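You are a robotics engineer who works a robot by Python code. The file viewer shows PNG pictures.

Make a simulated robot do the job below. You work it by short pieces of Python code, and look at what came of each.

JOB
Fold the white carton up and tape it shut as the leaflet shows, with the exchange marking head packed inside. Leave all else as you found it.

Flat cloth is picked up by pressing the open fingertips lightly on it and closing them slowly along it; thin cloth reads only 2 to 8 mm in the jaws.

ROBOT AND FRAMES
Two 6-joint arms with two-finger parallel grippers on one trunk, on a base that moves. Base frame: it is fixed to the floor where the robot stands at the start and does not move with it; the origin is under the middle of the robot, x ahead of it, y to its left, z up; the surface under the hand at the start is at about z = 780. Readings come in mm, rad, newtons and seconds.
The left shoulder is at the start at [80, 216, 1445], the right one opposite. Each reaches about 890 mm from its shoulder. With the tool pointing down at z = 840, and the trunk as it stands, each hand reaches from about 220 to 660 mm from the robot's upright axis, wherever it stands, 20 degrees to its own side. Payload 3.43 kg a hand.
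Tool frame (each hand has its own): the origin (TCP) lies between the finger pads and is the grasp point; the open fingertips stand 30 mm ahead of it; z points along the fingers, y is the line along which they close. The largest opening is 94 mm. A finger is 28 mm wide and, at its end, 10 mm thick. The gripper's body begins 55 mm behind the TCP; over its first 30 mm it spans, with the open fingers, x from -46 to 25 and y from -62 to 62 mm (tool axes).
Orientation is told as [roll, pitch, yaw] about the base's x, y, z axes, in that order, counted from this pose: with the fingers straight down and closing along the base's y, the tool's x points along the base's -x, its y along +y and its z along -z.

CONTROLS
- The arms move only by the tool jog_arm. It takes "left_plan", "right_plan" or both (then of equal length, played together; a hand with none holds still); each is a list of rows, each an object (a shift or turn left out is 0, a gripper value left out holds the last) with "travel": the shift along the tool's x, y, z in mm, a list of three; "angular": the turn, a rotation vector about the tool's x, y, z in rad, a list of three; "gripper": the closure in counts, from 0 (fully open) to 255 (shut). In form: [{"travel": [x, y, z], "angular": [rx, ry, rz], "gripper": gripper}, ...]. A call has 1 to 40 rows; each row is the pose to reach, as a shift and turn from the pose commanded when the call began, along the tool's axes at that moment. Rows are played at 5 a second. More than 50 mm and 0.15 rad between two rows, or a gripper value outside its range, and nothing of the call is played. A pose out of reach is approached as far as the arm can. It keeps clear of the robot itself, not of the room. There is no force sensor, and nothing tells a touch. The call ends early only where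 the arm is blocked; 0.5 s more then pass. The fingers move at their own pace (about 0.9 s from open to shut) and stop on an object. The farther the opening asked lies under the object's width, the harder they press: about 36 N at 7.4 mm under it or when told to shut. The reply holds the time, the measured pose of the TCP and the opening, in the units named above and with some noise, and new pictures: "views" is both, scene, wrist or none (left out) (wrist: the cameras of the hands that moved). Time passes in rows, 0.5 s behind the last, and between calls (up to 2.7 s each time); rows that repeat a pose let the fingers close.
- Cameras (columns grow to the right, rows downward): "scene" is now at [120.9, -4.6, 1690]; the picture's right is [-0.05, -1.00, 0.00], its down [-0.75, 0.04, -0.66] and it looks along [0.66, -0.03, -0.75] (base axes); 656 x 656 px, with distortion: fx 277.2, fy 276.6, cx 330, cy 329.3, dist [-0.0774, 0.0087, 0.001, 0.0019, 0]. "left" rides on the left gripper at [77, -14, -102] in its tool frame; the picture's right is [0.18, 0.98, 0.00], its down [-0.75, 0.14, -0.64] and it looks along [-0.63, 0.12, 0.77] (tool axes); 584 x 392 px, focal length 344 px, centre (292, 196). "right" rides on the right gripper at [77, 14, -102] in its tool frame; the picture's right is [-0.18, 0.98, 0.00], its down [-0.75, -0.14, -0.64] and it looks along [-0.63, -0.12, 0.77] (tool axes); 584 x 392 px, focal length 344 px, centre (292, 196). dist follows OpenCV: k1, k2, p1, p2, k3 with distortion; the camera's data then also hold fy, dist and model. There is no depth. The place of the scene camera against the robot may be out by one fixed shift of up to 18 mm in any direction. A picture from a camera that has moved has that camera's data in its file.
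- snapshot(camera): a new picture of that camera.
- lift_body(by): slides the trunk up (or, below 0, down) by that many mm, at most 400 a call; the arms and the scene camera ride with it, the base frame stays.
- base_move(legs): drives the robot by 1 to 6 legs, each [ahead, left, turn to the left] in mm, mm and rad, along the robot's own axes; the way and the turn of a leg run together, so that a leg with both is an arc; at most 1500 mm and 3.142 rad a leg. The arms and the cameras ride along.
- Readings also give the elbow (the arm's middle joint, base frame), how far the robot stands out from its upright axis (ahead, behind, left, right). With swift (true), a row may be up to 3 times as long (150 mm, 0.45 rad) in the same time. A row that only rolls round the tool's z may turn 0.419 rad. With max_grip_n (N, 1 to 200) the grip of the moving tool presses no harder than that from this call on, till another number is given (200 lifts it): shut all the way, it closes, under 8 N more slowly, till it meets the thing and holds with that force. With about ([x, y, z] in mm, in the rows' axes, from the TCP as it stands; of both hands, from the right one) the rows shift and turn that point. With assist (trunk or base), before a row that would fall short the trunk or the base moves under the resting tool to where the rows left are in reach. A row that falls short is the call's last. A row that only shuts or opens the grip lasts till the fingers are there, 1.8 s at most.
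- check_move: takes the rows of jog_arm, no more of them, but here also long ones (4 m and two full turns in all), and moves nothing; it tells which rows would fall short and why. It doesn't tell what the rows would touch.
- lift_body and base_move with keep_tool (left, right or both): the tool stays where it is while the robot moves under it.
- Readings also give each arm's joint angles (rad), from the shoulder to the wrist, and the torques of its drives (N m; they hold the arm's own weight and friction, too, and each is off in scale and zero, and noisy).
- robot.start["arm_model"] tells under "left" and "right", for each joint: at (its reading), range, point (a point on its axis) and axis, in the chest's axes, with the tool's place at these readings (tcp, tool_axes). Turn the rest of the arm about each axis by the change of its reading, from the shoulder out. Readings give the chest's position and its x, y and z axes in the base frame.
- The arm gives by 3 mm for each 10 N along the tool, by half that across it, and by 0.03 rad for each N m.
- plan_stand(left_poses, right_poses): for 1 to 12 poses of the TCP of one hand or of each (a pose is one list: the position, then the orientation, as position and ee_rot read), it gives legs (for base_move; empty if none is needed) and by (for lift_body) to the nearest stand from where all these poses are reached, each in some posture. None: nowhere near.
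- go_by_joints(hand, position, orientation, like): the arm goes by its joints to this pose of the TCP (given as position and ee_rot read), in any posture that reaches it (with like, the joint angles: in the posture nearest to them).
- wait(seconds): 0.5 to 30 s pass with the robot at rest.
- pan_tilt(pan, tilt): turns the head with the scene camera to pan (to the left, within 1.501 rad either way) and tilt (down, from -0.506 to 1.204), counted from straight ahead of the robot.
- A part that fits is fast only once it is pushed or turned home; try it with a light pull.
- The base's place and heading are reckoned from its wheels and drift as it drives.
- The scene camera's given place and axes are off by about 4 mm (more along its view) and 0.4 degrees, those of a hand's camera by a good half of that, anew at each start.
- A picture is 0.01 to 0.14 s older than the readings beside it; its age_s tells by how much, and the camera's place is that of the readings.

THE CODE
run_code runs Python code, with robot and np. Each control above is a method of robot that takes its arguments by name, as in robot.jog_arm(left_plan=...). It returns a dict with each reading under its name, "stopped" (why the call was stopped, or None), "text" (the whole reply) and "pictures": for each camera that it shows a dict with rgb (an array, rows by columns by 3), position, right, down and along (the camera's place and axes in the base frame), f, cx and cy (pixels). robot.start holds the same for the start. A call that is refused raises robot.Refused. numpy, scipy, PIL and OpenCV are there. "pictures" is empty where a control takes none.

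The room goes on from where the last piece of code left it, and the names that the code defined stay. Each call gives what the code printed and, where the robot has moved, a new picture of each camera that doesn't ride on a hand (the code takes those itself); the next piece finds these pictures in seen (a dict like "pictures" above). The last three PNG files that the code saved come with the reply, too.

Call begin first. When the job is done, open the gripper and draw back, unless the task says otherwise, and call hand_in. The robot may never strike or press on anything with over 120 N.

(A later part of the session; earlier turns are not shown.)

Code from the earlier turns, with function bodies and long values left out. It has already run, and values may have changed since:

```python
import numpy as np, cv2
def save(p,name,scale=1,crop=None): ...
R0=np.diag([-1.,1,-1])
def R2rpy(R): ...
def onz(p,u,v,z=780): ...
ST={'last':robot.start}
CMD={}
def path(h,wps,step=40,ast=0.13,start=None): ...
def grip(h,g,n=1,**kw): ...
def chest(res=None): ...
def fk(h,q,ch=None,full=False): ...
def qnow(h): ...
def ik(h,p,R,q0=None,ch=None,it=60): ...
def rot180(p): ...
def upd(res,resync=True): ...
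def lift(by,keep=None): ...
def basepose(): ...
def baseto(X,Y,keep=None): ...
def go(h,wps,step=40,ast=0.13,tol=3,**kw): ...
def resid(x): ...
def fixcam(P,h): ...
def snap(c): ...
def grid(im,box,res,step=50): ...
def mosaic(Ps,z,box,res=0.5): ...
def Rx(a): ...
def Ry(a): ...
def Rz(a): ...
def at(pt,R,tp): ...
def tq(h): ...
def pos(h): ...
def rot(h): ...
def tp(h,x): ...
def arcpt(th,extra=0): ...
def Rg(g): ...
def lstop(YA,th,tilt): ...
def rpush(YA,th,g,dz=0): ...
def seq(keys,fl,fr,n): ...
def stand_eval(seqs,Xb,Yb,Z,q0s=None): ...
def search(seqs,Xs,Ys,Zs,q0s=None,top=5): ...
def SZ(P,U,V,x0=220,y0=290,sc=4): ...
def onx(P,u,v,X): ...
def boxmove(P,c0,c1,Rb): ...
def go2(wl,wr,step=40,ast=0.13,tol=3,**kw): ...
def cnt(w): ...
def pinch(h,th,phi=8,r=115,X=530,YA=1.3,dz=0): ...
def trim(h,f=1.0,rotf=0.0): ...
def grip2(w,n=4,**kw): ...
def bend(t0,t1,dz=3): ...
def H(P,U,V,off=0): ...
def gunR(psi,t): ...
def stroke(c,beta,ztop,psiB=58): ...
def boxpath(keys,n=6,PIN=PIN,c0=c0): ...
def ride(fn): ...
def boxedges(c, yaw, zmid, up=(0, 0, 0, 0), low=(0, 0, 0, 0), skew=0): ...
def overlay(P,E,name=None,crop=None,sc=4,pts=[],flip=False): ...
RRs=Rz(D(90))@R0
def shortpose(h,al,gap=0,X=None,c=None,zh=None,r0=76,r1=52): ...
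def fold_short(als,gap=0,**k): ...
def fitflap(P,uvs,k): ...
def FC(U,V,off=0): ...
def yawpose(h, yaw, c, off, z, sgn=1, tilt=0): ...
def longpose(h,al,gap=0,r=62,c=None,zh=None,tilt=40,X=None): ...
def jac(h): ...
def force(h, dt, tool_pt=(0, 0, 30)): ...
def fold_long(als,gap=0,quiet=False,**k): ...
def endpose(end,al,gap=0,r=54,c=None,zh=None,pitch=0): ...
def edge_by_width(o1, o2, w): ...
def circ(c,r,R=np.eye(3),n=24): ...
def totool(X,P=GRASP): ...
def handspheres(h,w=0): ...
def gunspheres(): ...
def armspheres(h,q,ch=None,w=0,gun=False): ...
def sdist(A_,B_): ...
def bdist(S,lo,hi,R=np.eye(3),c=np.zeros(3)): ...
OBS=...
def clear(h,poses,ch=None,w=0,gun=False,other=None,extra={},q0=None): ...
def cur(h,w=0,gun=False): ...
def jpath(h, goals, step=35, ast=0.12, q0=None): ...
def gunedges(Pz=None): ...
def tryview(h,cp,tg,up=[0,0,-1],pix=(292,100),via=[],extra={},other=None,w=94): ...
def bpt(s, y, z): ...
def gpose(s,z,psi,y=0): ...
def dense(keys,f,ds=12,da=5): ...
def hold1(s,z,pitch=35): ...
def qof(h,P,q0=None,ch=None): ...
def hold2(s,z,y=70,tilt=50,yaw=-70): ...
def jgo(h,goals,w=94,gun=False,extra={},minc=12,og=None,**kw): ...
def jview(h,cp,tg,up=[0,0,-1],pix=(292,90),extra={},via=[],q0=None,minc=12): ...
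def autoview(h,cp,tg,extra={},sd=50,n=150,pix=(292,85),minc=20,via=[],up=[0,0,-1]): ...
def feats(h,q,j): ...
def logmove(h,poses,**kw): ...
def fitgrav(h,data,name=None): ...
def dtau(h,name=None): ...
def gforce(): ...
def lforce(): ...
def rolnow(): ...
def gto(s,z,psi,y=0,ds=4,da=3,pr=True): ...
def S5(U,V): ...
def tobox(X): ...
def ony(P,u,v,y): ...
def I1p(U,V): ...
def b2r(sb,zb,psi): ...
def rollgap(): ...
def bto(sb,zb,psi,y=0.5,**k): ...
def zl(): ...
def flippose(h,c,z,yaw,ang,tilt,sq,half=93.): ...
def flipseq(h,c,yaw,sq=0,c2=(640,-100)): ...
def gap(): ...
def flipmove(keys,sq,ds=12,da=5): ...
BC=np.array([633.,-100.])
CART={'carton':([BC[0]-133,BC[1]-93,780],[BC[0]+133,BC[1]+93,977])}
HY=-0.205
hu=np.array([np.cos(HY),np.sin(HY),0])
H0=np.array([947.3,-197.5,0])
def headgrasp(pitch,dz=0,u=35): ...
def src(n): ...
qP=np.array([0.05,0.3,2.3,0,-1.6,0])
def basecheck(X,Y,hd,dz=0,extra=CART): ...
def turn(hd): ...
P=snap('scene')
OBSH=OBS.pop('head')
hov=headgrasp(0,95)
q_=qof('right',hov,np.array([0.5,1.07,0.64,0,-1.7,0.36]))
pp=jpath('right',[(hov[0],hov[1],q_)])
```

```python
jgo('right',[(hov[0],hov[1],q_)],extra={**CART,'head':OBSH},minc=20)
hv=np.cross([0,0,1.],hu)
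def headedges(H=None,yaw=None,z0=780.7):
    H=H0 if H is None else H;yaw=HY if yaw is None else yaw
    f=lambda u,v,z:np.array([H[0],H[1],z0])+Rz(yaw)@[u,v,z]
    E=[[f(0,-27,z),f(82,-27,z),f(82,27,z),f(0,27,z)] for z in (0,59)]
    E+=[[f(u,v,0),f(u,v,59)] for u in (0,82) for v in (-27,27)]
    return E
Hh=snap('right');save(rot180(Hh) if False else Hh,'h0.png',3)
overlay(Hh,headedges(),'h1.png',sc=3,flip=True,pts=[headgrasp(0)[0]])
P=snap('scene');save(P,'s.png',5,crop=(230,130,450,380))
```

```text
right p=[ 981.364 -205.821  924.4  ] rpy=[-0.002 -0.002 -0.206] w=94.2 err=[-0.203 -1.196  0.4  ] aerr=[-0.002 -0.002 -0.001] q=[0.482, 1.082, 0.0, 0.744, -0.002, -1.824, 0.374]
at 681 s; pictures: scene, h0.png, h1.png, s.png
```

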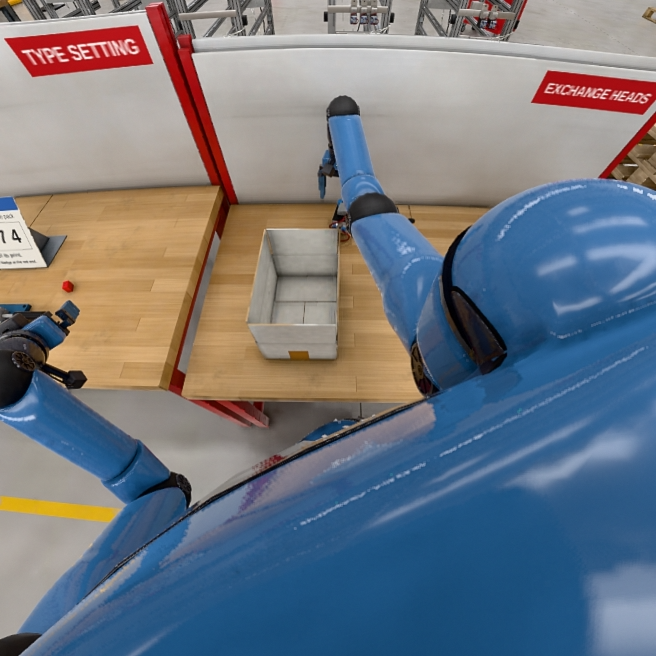

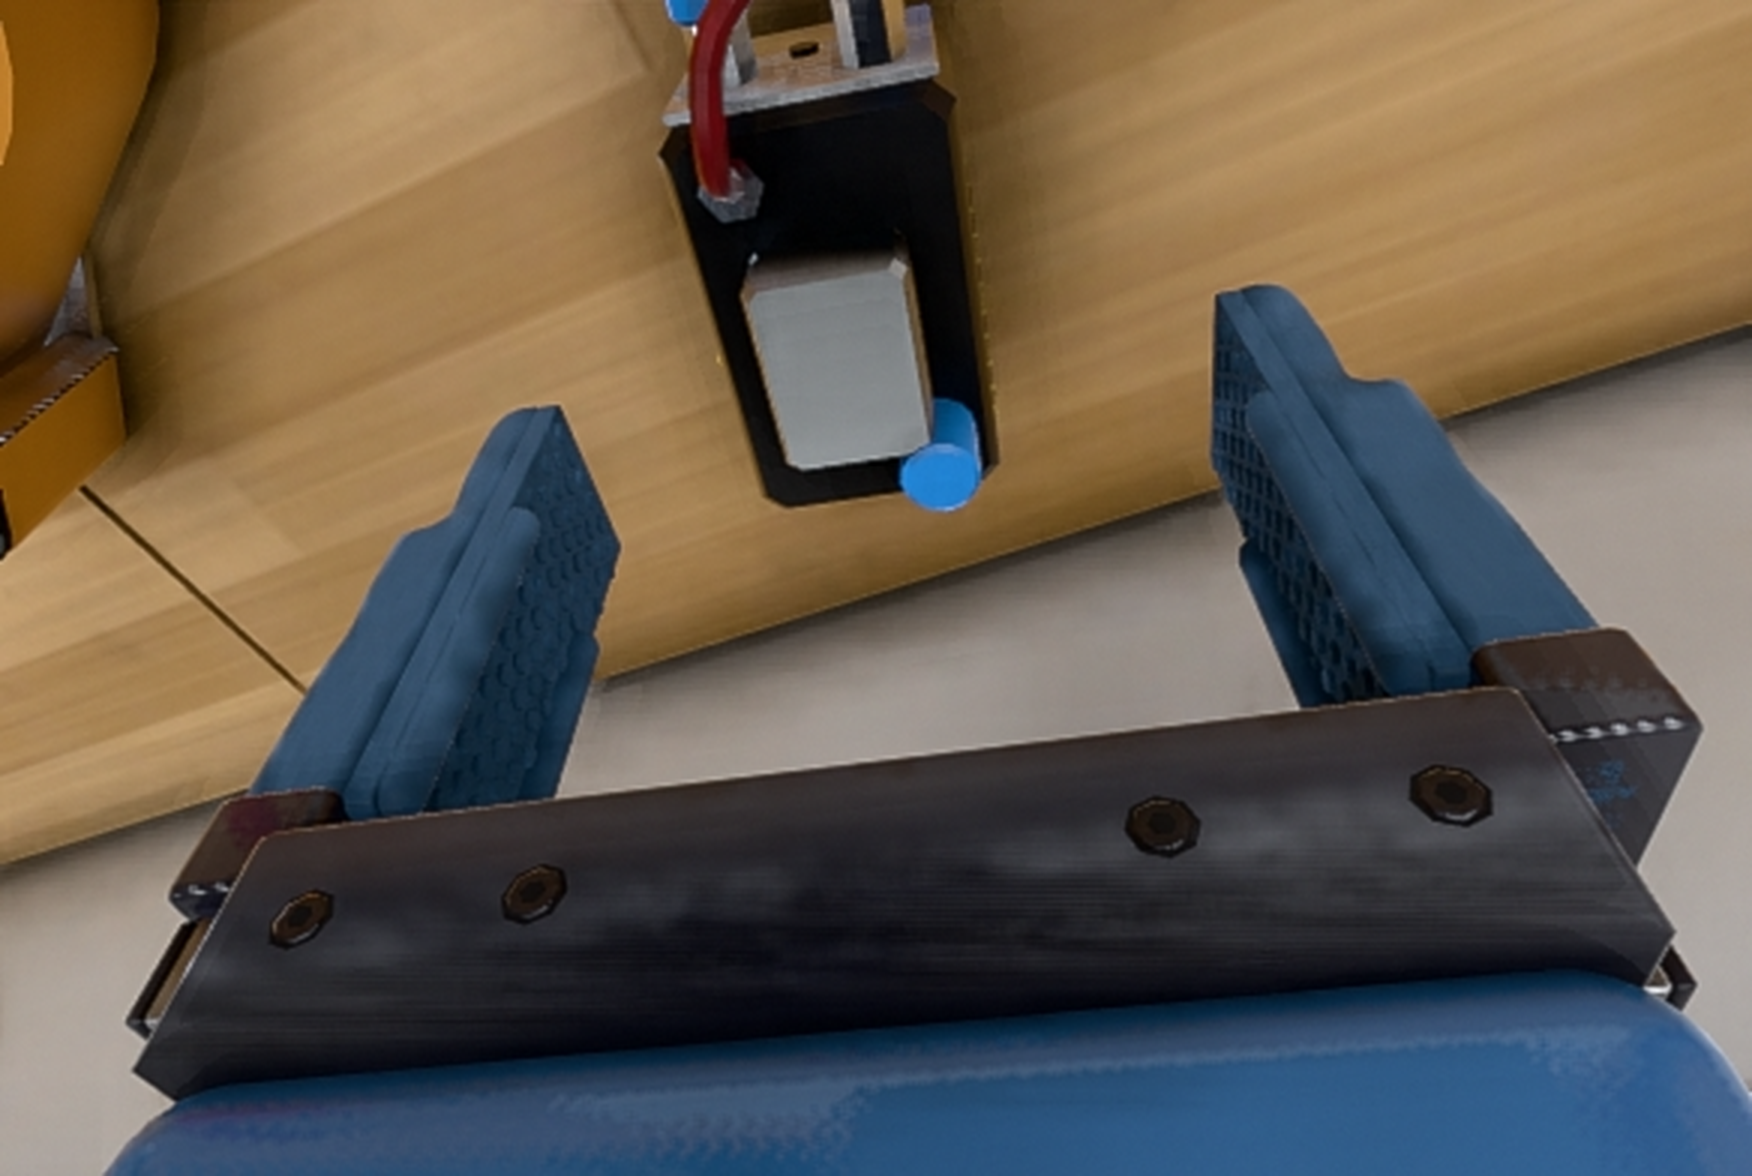

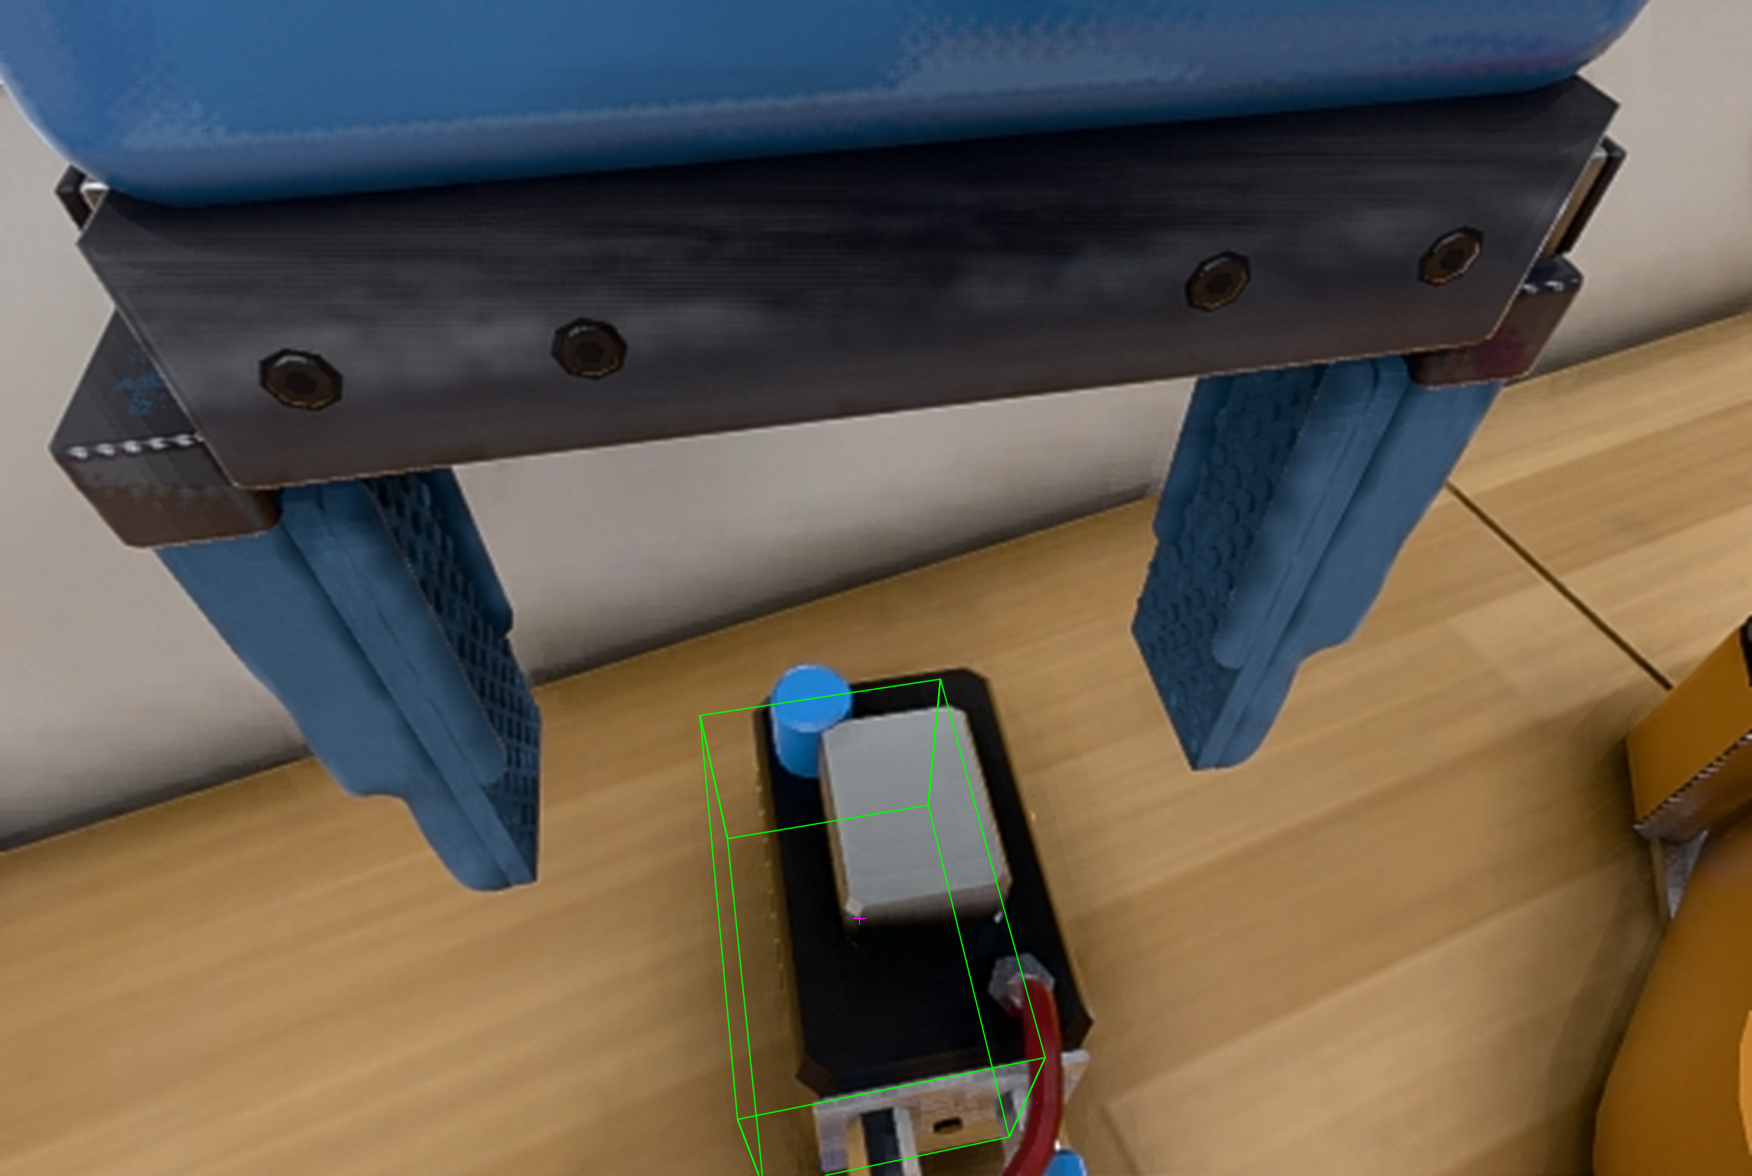

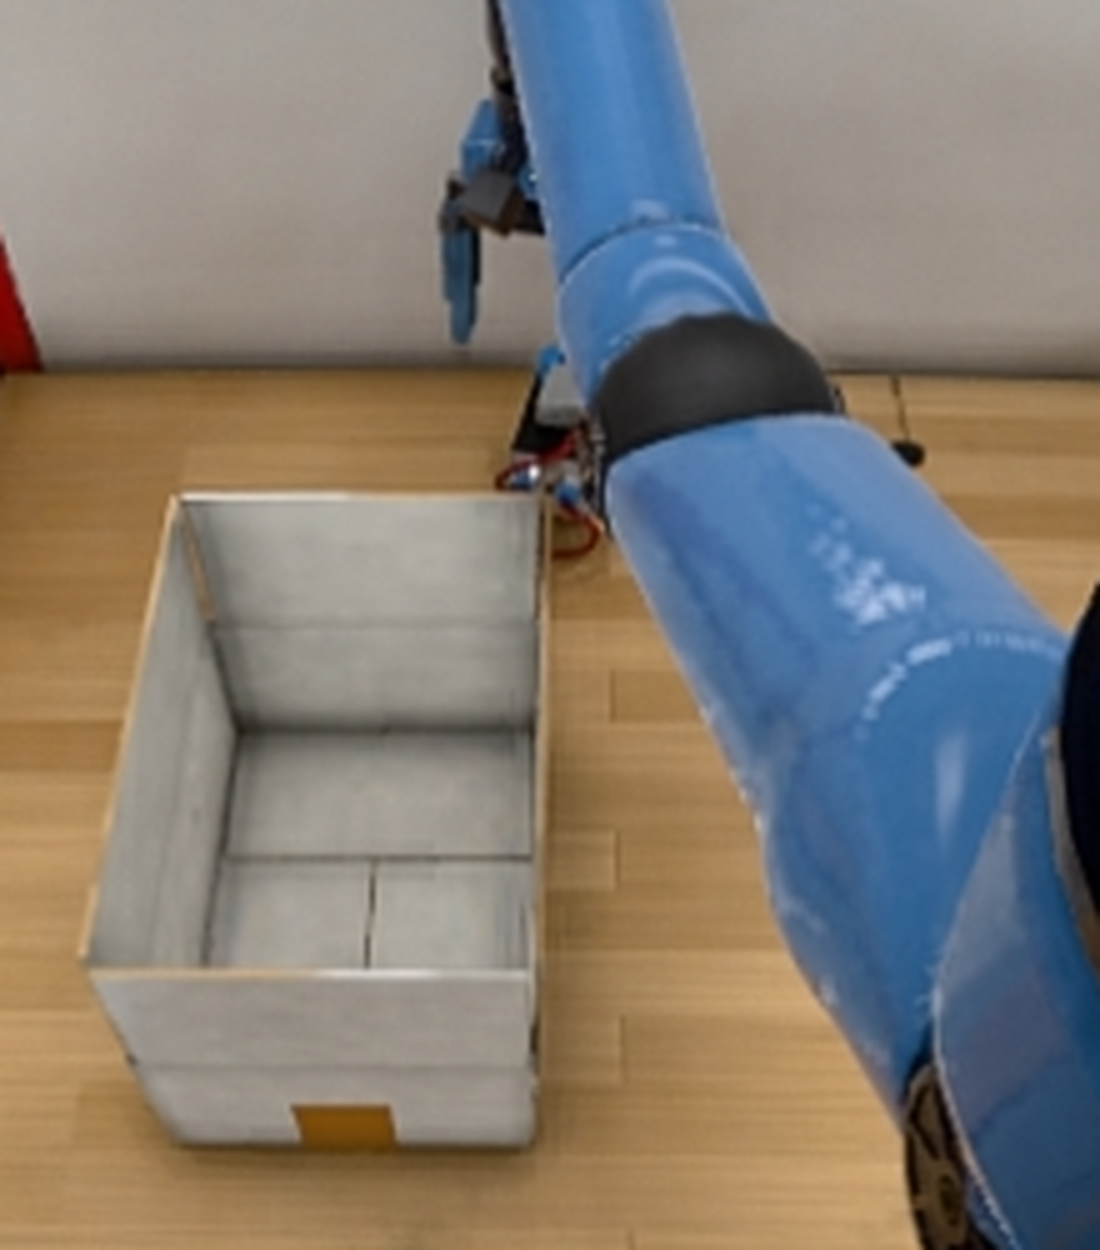

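```python
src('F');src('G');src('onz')
def fz(P,U,V,z,sc=3): 
    h,w=P['rgb'].shape[:2];return onz(P,w-U/sc,h-V/sc,z)
for U,V in [(755,715),(988,680),(1093,1020),(797,1078)]:
    print(np.round(fz(Hh,U,V,838),1))
overlay(P,boxedges(BC,0,834,(0,0,0,0),None),'s.png',crop=(230,200,370,380),sc=6);
```

```text
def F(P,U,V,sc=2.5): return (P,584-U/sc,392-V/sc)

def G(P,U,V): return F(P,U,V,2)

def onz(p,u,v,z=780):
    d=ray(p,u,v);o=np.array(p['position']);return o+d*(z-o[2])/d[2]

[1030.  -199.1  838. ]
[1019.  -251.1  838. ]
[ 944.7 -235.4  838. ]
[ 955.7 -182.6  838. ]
at 681 s; pictures: s.png
```

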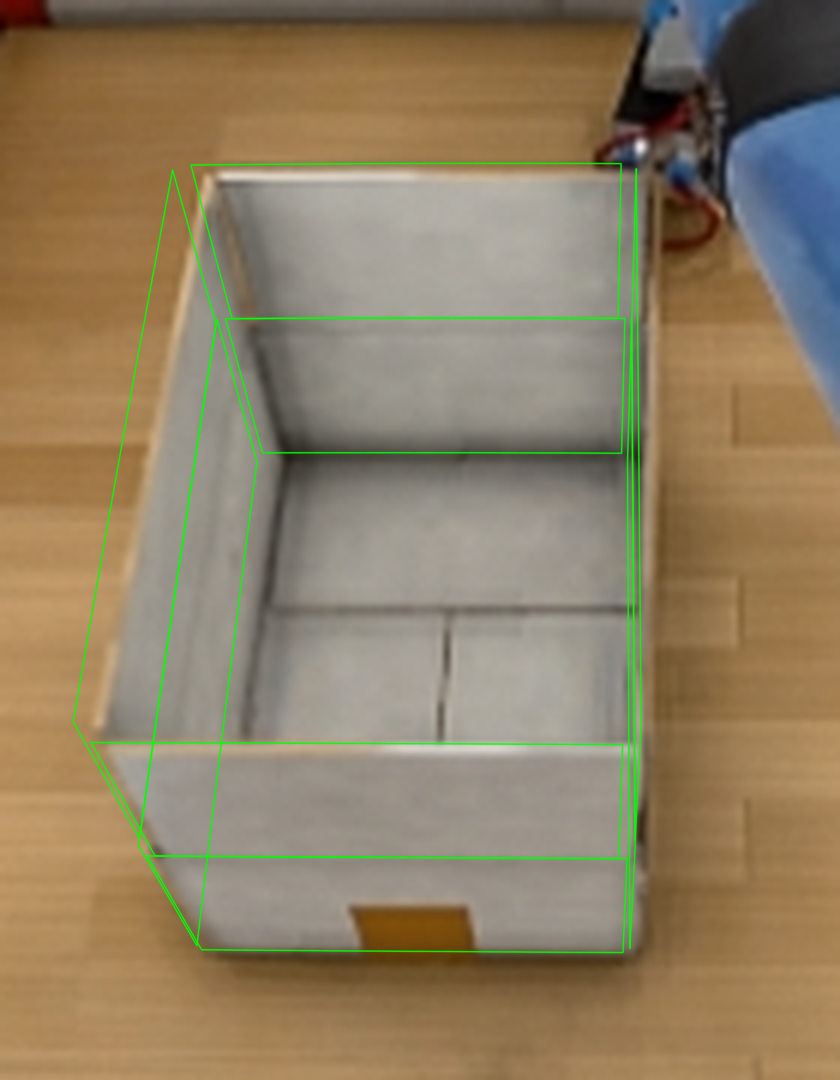

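```python
H0=np.array([948,-208.5,0.]);HY=-0.212;hu=Rz(HY)@np.array([1,0,0.])
OBS_g=None
go('right',[headgrasp(0,80,38)]);grip('right',cnt(82),3)
go('right',[headgrasp(0,35,38)],step=15)
Hh=snap('right');overlay(Hh,headedges(),'h1.png',sc=2,flip=True)
tR0=tq('right')
go('right',[headgrasp(0,0,38)],step=8)
print(force('right',tq('right')-tR0))
Hh2=snap('right');overlay(Hh2,headedges(),'h2.png',sc=2,flip=True);
```

```text
right p=[ 985.008 -216.566  909.3  ] rpy=[-0.002 -0.002 -0.206] w=94.2 err=[-0.141 -0.07   0.3  ] aerr=[-0.002 -0.002  0.006] q=[0.501, 1.08, 0.0, 0.7, -0.002, -1.778, 0.354]
 right p=[ 984.965 -217.074  909.1  ] rpy=[-0.002 -0.002 -0.206] w=82.0 err=[-0.185 -0.578  0.1  ] aerr=[-0.002 -0.002  0.006] q=[0.501, 1.08, 0.0, 0.7, -0.002, -1.778, 0.354]
 right p=[ 985.166 -218.174  864.   ] rpy=[-0.002  0.    -0.206] w=82.0 err=[ 0.016 -1.678 -0.   ] aerr=[-0.002  0.     0.006] q=[0.501, 1.077, 0.0, 0.564, -0.002, -1.642, 0.354]
 right p=[ 984.713 -217.938  828.6  ] rpy=[-0.002 -0.002 -0.206] w=82.0 err=[-0.436 -1.442 -0.4  ] aerr=[-0.002 -0.002  0.006] q=[0.501, 1.122, 0.0, 0.363, -0.002, -1.484, 0.356]
[-0.294 -0.036 -0.336]
at 685 s; pictures: scene, h1.png, h2.png
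```

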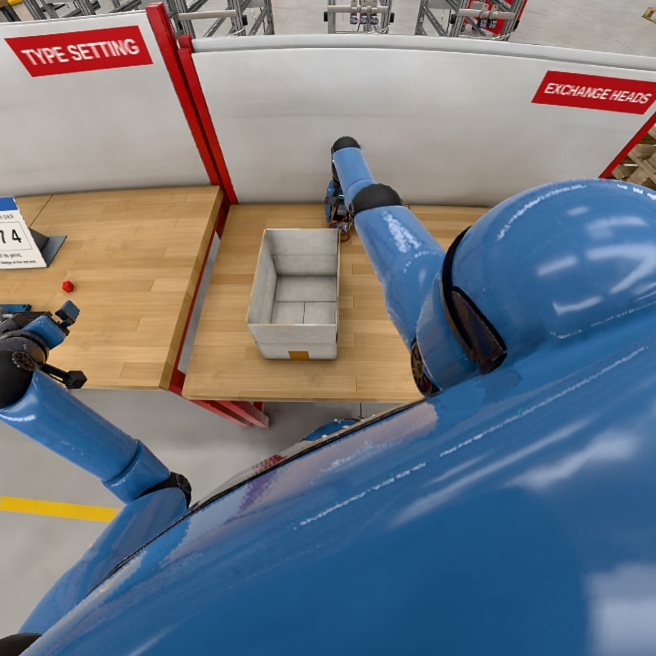

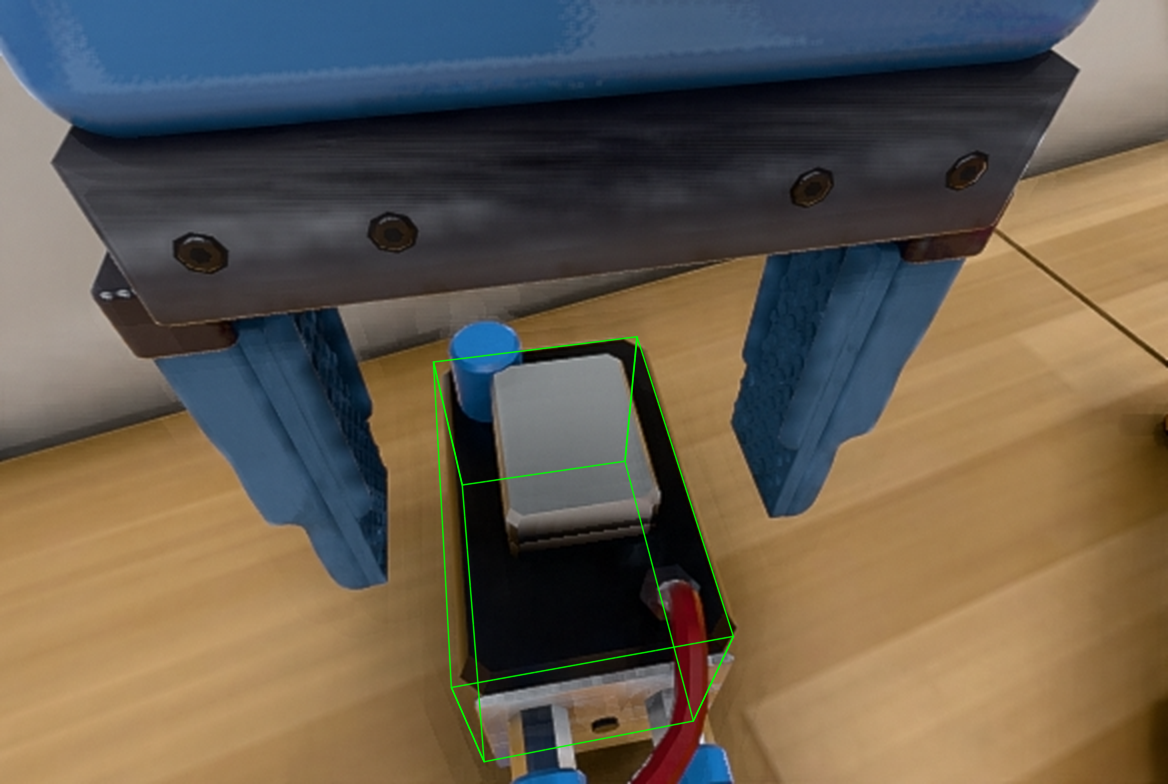

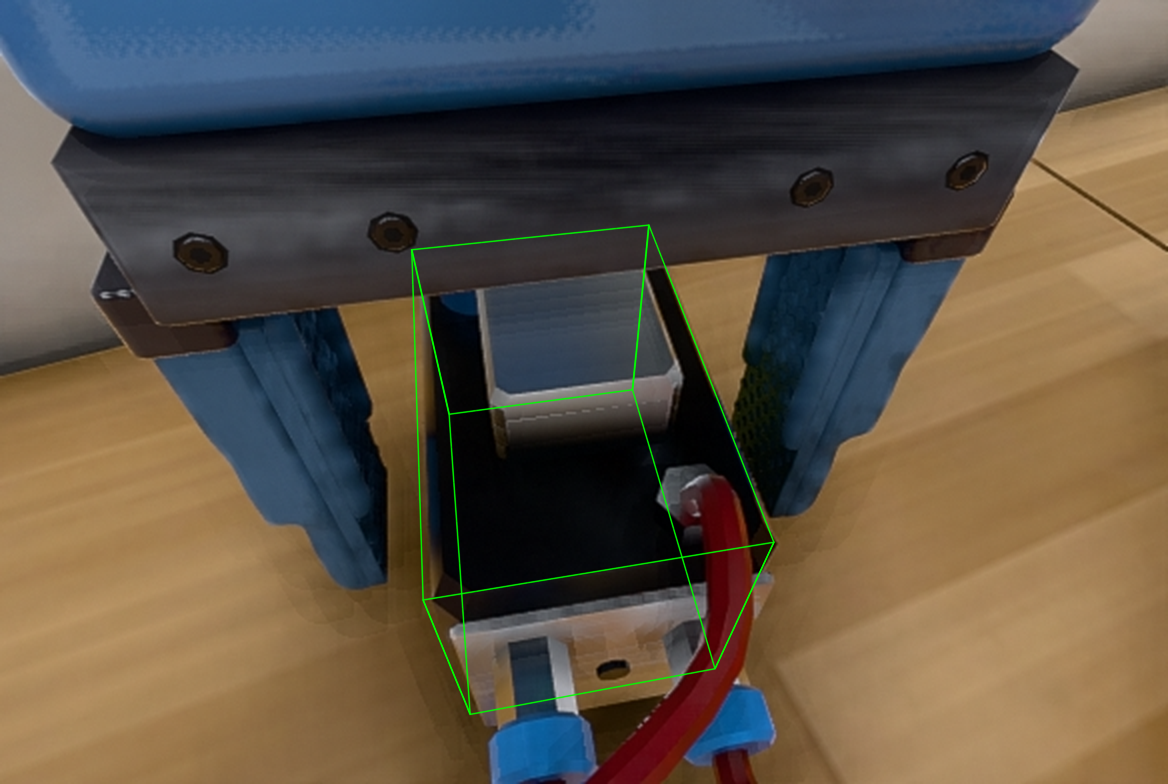

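```python
grip('right',cnt(60),3);grip('right',255,5)
Hg=snap('right')
go('right',[headgrasp(0,30,38)],step=8)
print(force('right',tq('right')-tR0))
Hh2=snap('right');save(np.hstack([np.rot90(Hg['rgb'],2),np.rot90(Hh2['rgb'],2)]),'h2.png',1.6)
```

```text
right p=[ 984.837 -217.87   828.6  ] rpy=[-0.002 -0.002 -0.206] w=60.1 err=[-0.312 -1.374 -0.4  ] aerr=[-0.002 -0.002  0.006] q=[0.501, 1.124, 0.0, 0.356, -0.002, -1.48, 0.356]
 right p=[ 985.277 -217.79   828.4  ] rpy=[-0.002 -0.002 -0.206] w=59.2 err=[ 0.128 -1.294 -0.6  ] aerr=[-0.002 -0.002  0.006] q=[0.501, 1.131, 0.0, 0.34, -0.002, -1.471, 0.356]
 right p=[ 985.597 -217.049  859.4  ] rpy=[-0.002 -0.004 -0.206] w=59.2 err=[ 0.447 -0.554  0.4  ] aerr=[-0.003 -0.003  0.006] q=[0.499, 1.075, 0.0, 0.553, -0.003, -1.627, 0.356]
[-0.695  0.101  4.734]
at 690 s; pictures: scene, h2.png
```

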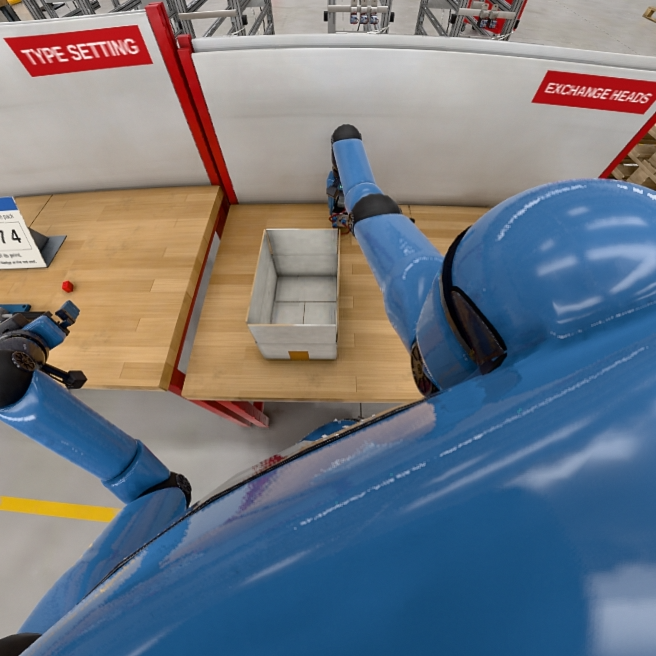

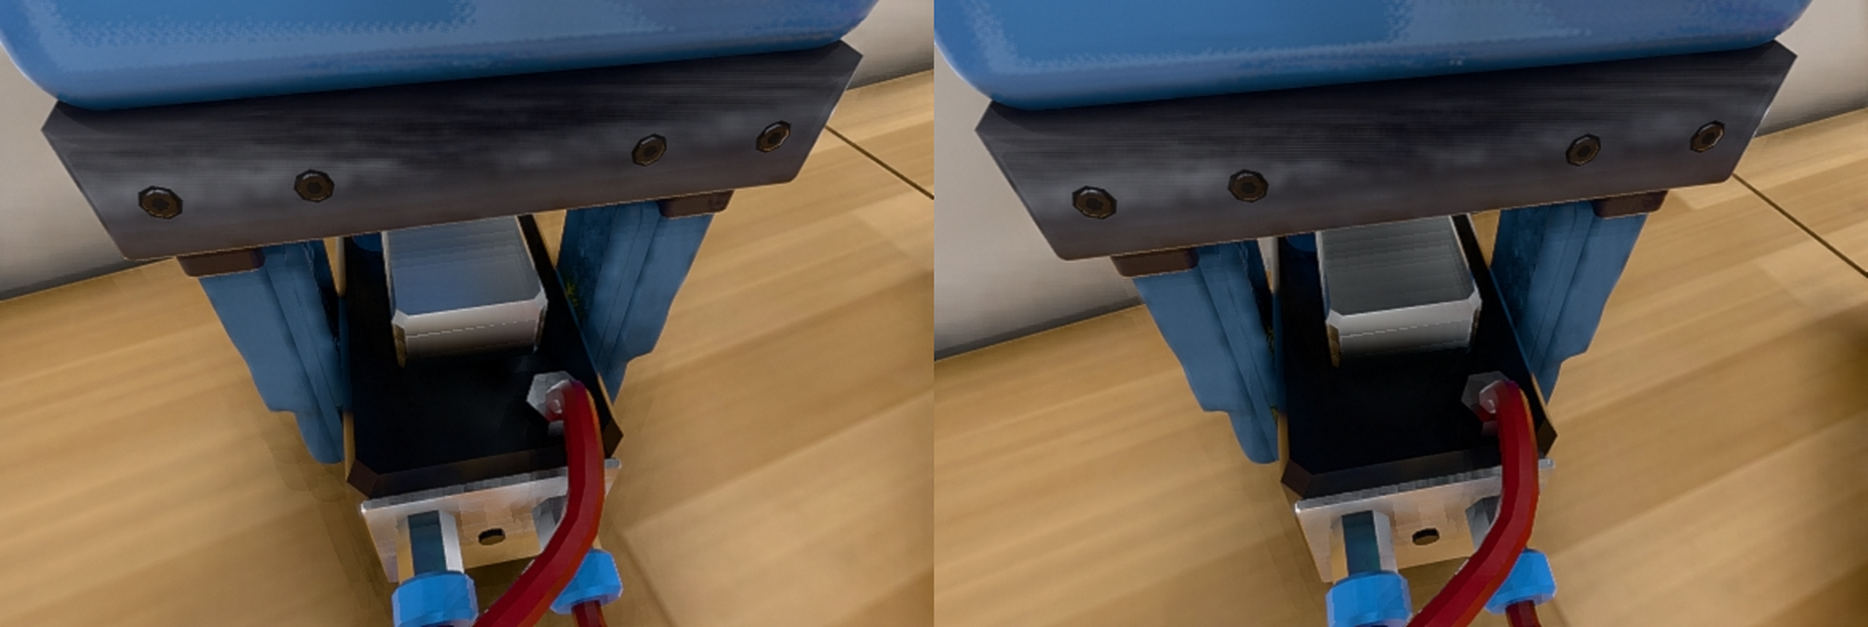

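```python
HEADT=dict(H=np.linalg.solve(CMD['right'][1],np.r_[H0[:2],780.7+30]-CMD['right'][0]))
go('right',[headgrasp(0,70,38)],step=15)
ride(lambda:lift(230))
print(chest()[0],CMD['right'][0])
if basecheck(90,-120,0.65)>25: ride(lambda:baseto(90,-120))
p,R=CMD['right'];print(p)
for tgt_ in ([850,-100,1100],[800,-50,1080],[800,50,1080]):
    for hd in (0.65,0.3,0):
        q_,e,a=ik('right',np.array(tgt_,float),Rz(0.3)@R0,qnow('right'),(chest()[0],Rz(hd)),100);print(tgt_,hd,np.round(q_,2),round(e,1),round(a,3))
```

```text
right p=[ 985.937 -217.669  900.6  ] rpy=[-0.002 -0.004 -0.206] w=59.2 err=[ 0.788 -1.173  1.6  ] aerr=[-0.003 -0.003  0.006] q=[0.499, 1.073, 0.0, 0.686, -0.003, -1.756, 0.354]
chest [ 143.004 -190.822 1451.9  ] heading 0.651
[ 143.004 -190.822 1451.9  ] [ 984.956 -217.519 1128.45 ]
{'r-panel': 64}
chest [  87.074 -113.843 1452.1  ] heading 0.655
[ 928.74  -139.881 1130.575]
[850, -100, 1100] 0.65 [ 0.41  0.77  1.2  -0.   -1.97 -0.06] 0.0 0.0
[850, -100, 1100] 0.3 [-0.01  1.05  0.63  0.   -1.68  0.01] 0.0 0.0
[850, -100, 1100] 0 [-0.32  1.16  0.43  0.   -1.59  0.02] 52.1 0.012
[800, -50, 1080] 0.65 [ 0.3   0.65  1.36 -0.   -2.    0.05] 0.0 0.0
[800, -50, 1080] 0.3 [-0.11  0.89  0.89  0.   -1.78  0.11] 0.0 0.0
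[800, -50, 1080] 0 [-0.42  1.32  0.03  0.   -1.35  0.12] 30.6 0.007
[800, 50, 1080] 0.65 [ 0.14  0.78  1.12 -0.   -1.89  0.21] 0.0 0.0
[800, 50, 1080] 0.3 [-0.24  1.3   0.06  0.   -1.35  0.24] 6.2 0.003
[800, 50, 1080] 0 [-0.54  1.33  0.03  0.   -1.35  0.24] 73.5 0.017
at 696 s; pictures: scene
```

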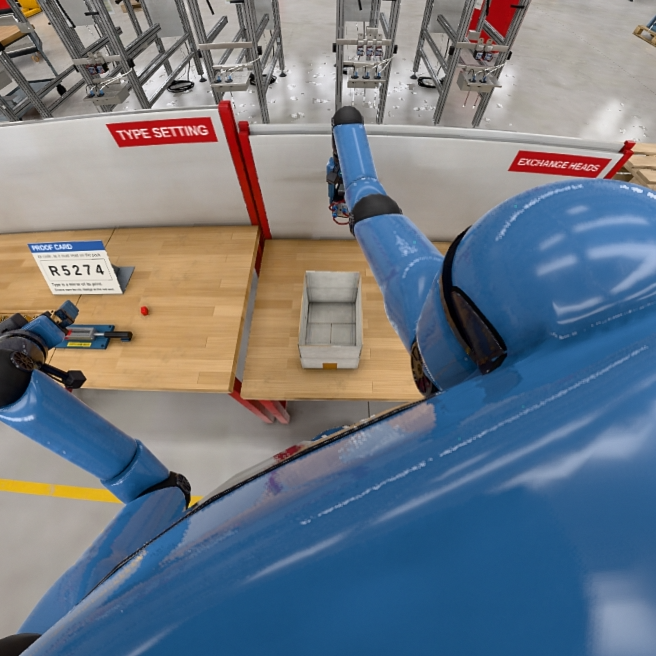

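```python
q_=qnow('right').copy();q_[0]=0.2;q_[1]=0.85;q_[2]=1.05;q_[4]=-1.90
print(fk('right',q_))
jgo('right',[q_],extra=CART,minc=40)
if basecheck(87,-114,0.33)>50: ride(lambda:turn(0.33))
q_[0]=-0.15;jgo('right',[q_],extra=CART,minc=40)
if basecheck(87,-114,0.0)>50: ride(lambda:turn(0.0))
upd(robot.pan_tilt(pan=0,tilt=0.95));P=snap('scene')
print(basepose(),CMD['right'][0],pos('right'))
overlay(P,boxedges(BC,0,834,(0,0,0,0),None),'s.png',crop=(250,230,400,400),sc=7);
```

```text
(array([ 830.121,   26.81 , 1104.543]), array([[-0.995, -0.094,  0.002],
       [-0.094,  0.995, -0.003],
       [-0.002, -0.003, -1.   ]]))
 right p=[ 830.79    22.716 1105.1  ] rpy=[-0.006  0.     0.099] w=59.2 err=[ 0.669 -4.094  0.557] aerr=[-0.003  0.001  0.004] q=[0.194, 0.852, 0.0, 1.052, -0.007, -1.906, 0.354]
{}
chest [  90.006 -118.445 1451.9  ] heading 0.338
 right p=[ 773.225  -11.574 1104.1  ] rpy=[0.002 0.003 0.139] w=59.2 err=[-1.045 -3.222  1.318] aerr=[0.002 0.003 0.004] q=[-0.147, 0.845, 0.0, 1.063, 0.002, -1.909, 0.349]
{'r-carton': 97}
chest [  90.249 -122.264 1452.   ] heading 0.015000000000000013
chest [  90.263 -119.352 1451.9  ] heading 0.015000000000000013
(array([  90.336, -115.52 ]), 0.015000000000000013) [ 771.65  -238.667 1102.8  ] [ 771.65  -238.667 1102.8  ]
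at 705 s; pictures: scene, s.png
```

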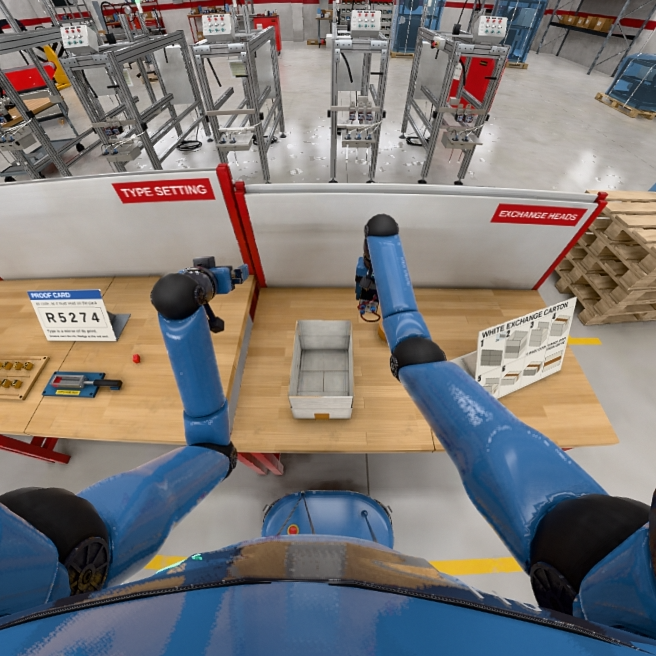

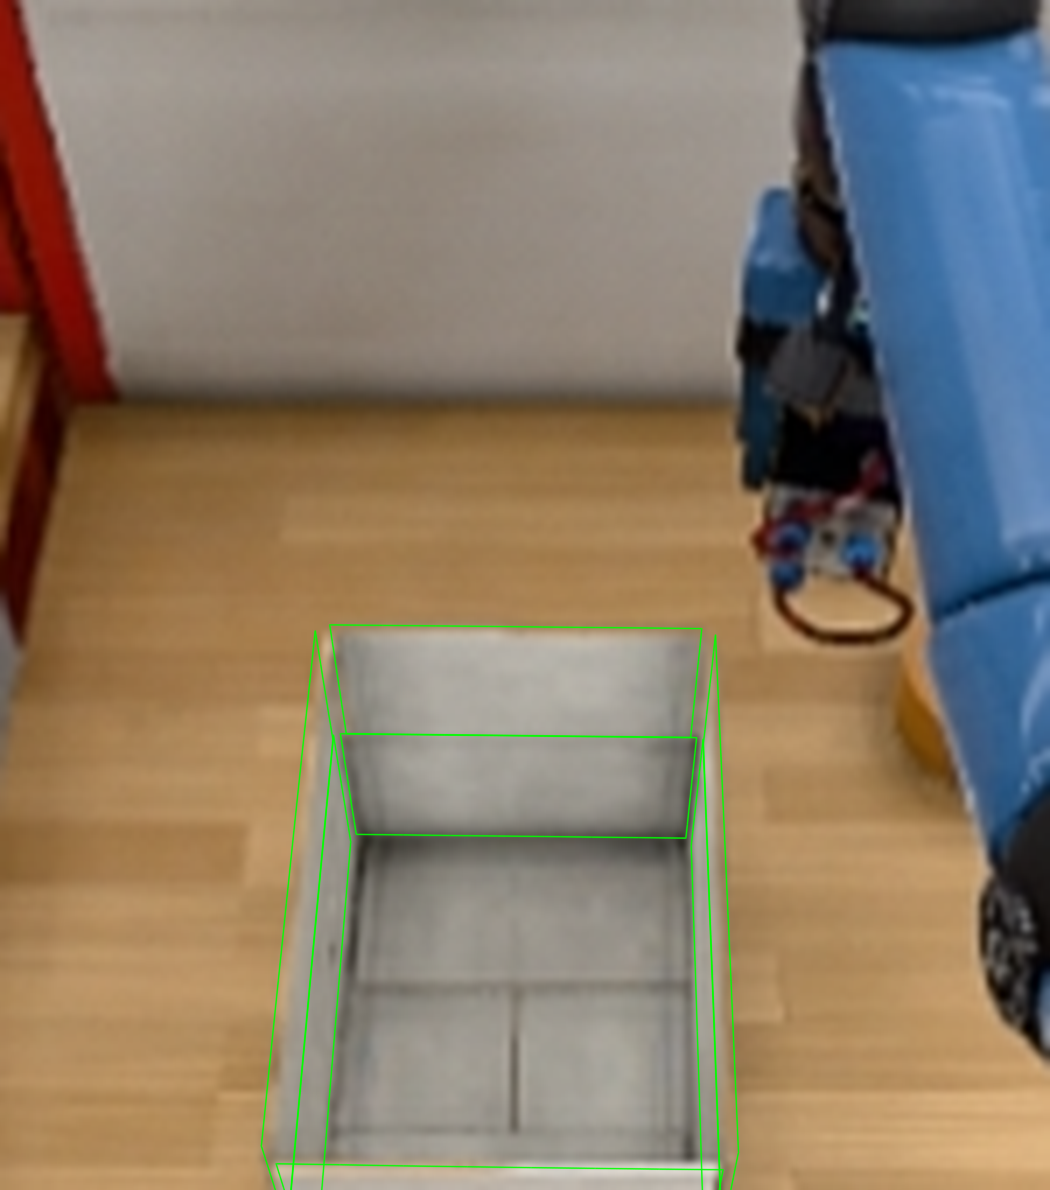

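```python
print(R2rpy(RRs))
if basecheck(95,-85,0.015)>50: ride(lambda:baseto(95,-85))
tg=np.array([BC[0],BC[1]+26,1045.])
pp=path('right',[([720,-130,1070],Rz(0.8)@R0),(tg,RRs)],step=25,ast=0.1)
r_=clear('right',pp,w=60,other=cur('left',94),extra=CART);print(r_[3][-1])
r2=clear('right',path('right',[(tg*[1,1,0]+[0,0,832],RRs)],start=(tg,RRs)),w=60,other=cur('left',94),q0=r_[3][-1]);print(r2[3][-1])
```

```text
[0.    0.    1.571]
{'r-carton': 96}
chest [  97.082  -83.011 1453.1  ] heading 0.013000000000000012
right n=18 worst=0.0 margin=0.01 jump=0.09 min|q5|=1.91 {'carton': (38, 17)}
[-0.449  0.49   1.515  0.003 -2.002 -1.111]
right n=6 worst=0.0 margin=0.10 jump=0.20 min|q5|=1.31 {'bench': (21, 5)}
[-0.45   0.513  0.795  0.003 -1.306 -1.111]
at 706 s; pictures: scene
```

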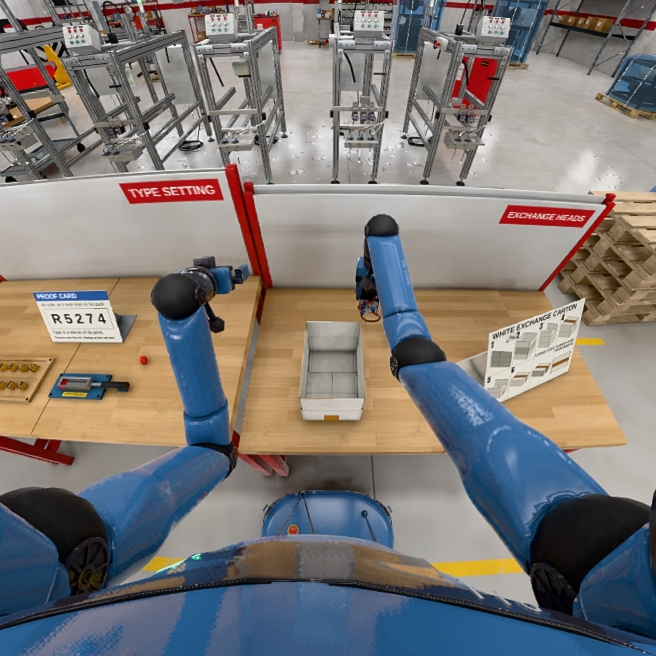

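```python
tg=np.array([BC[0],BC[1]+26,1040.])
go('right',[([720,-130,1065],Rz(0.8)@R0),(tg,RRs)],step=22,ast=0.09)
Hh=snap('right');overlay(Hh,boxedges(BC,0,834,(0,0,0,0),None),'h1.png',sc=2.5,flip=True)
P=snap('scene');overlay(P,boxedges(BC,0,834,(0,0,0,0),None),'s.png',crop=(250,250,420,440),sc=6);
```

```text
right p=[ 630.978  -77.787 1041.3  ] rpy=[0.004 0.005 1.565] w=59.2 err=[-2.022 -3.787  1.3  ] aerr=[-0.005  0.004 -0.006] q=[-0.45, 0.492, 0.0, 1.499, -0.002, -1.997, -1.108]
at 711 s; pictures: scene, h1.png, s.png
```

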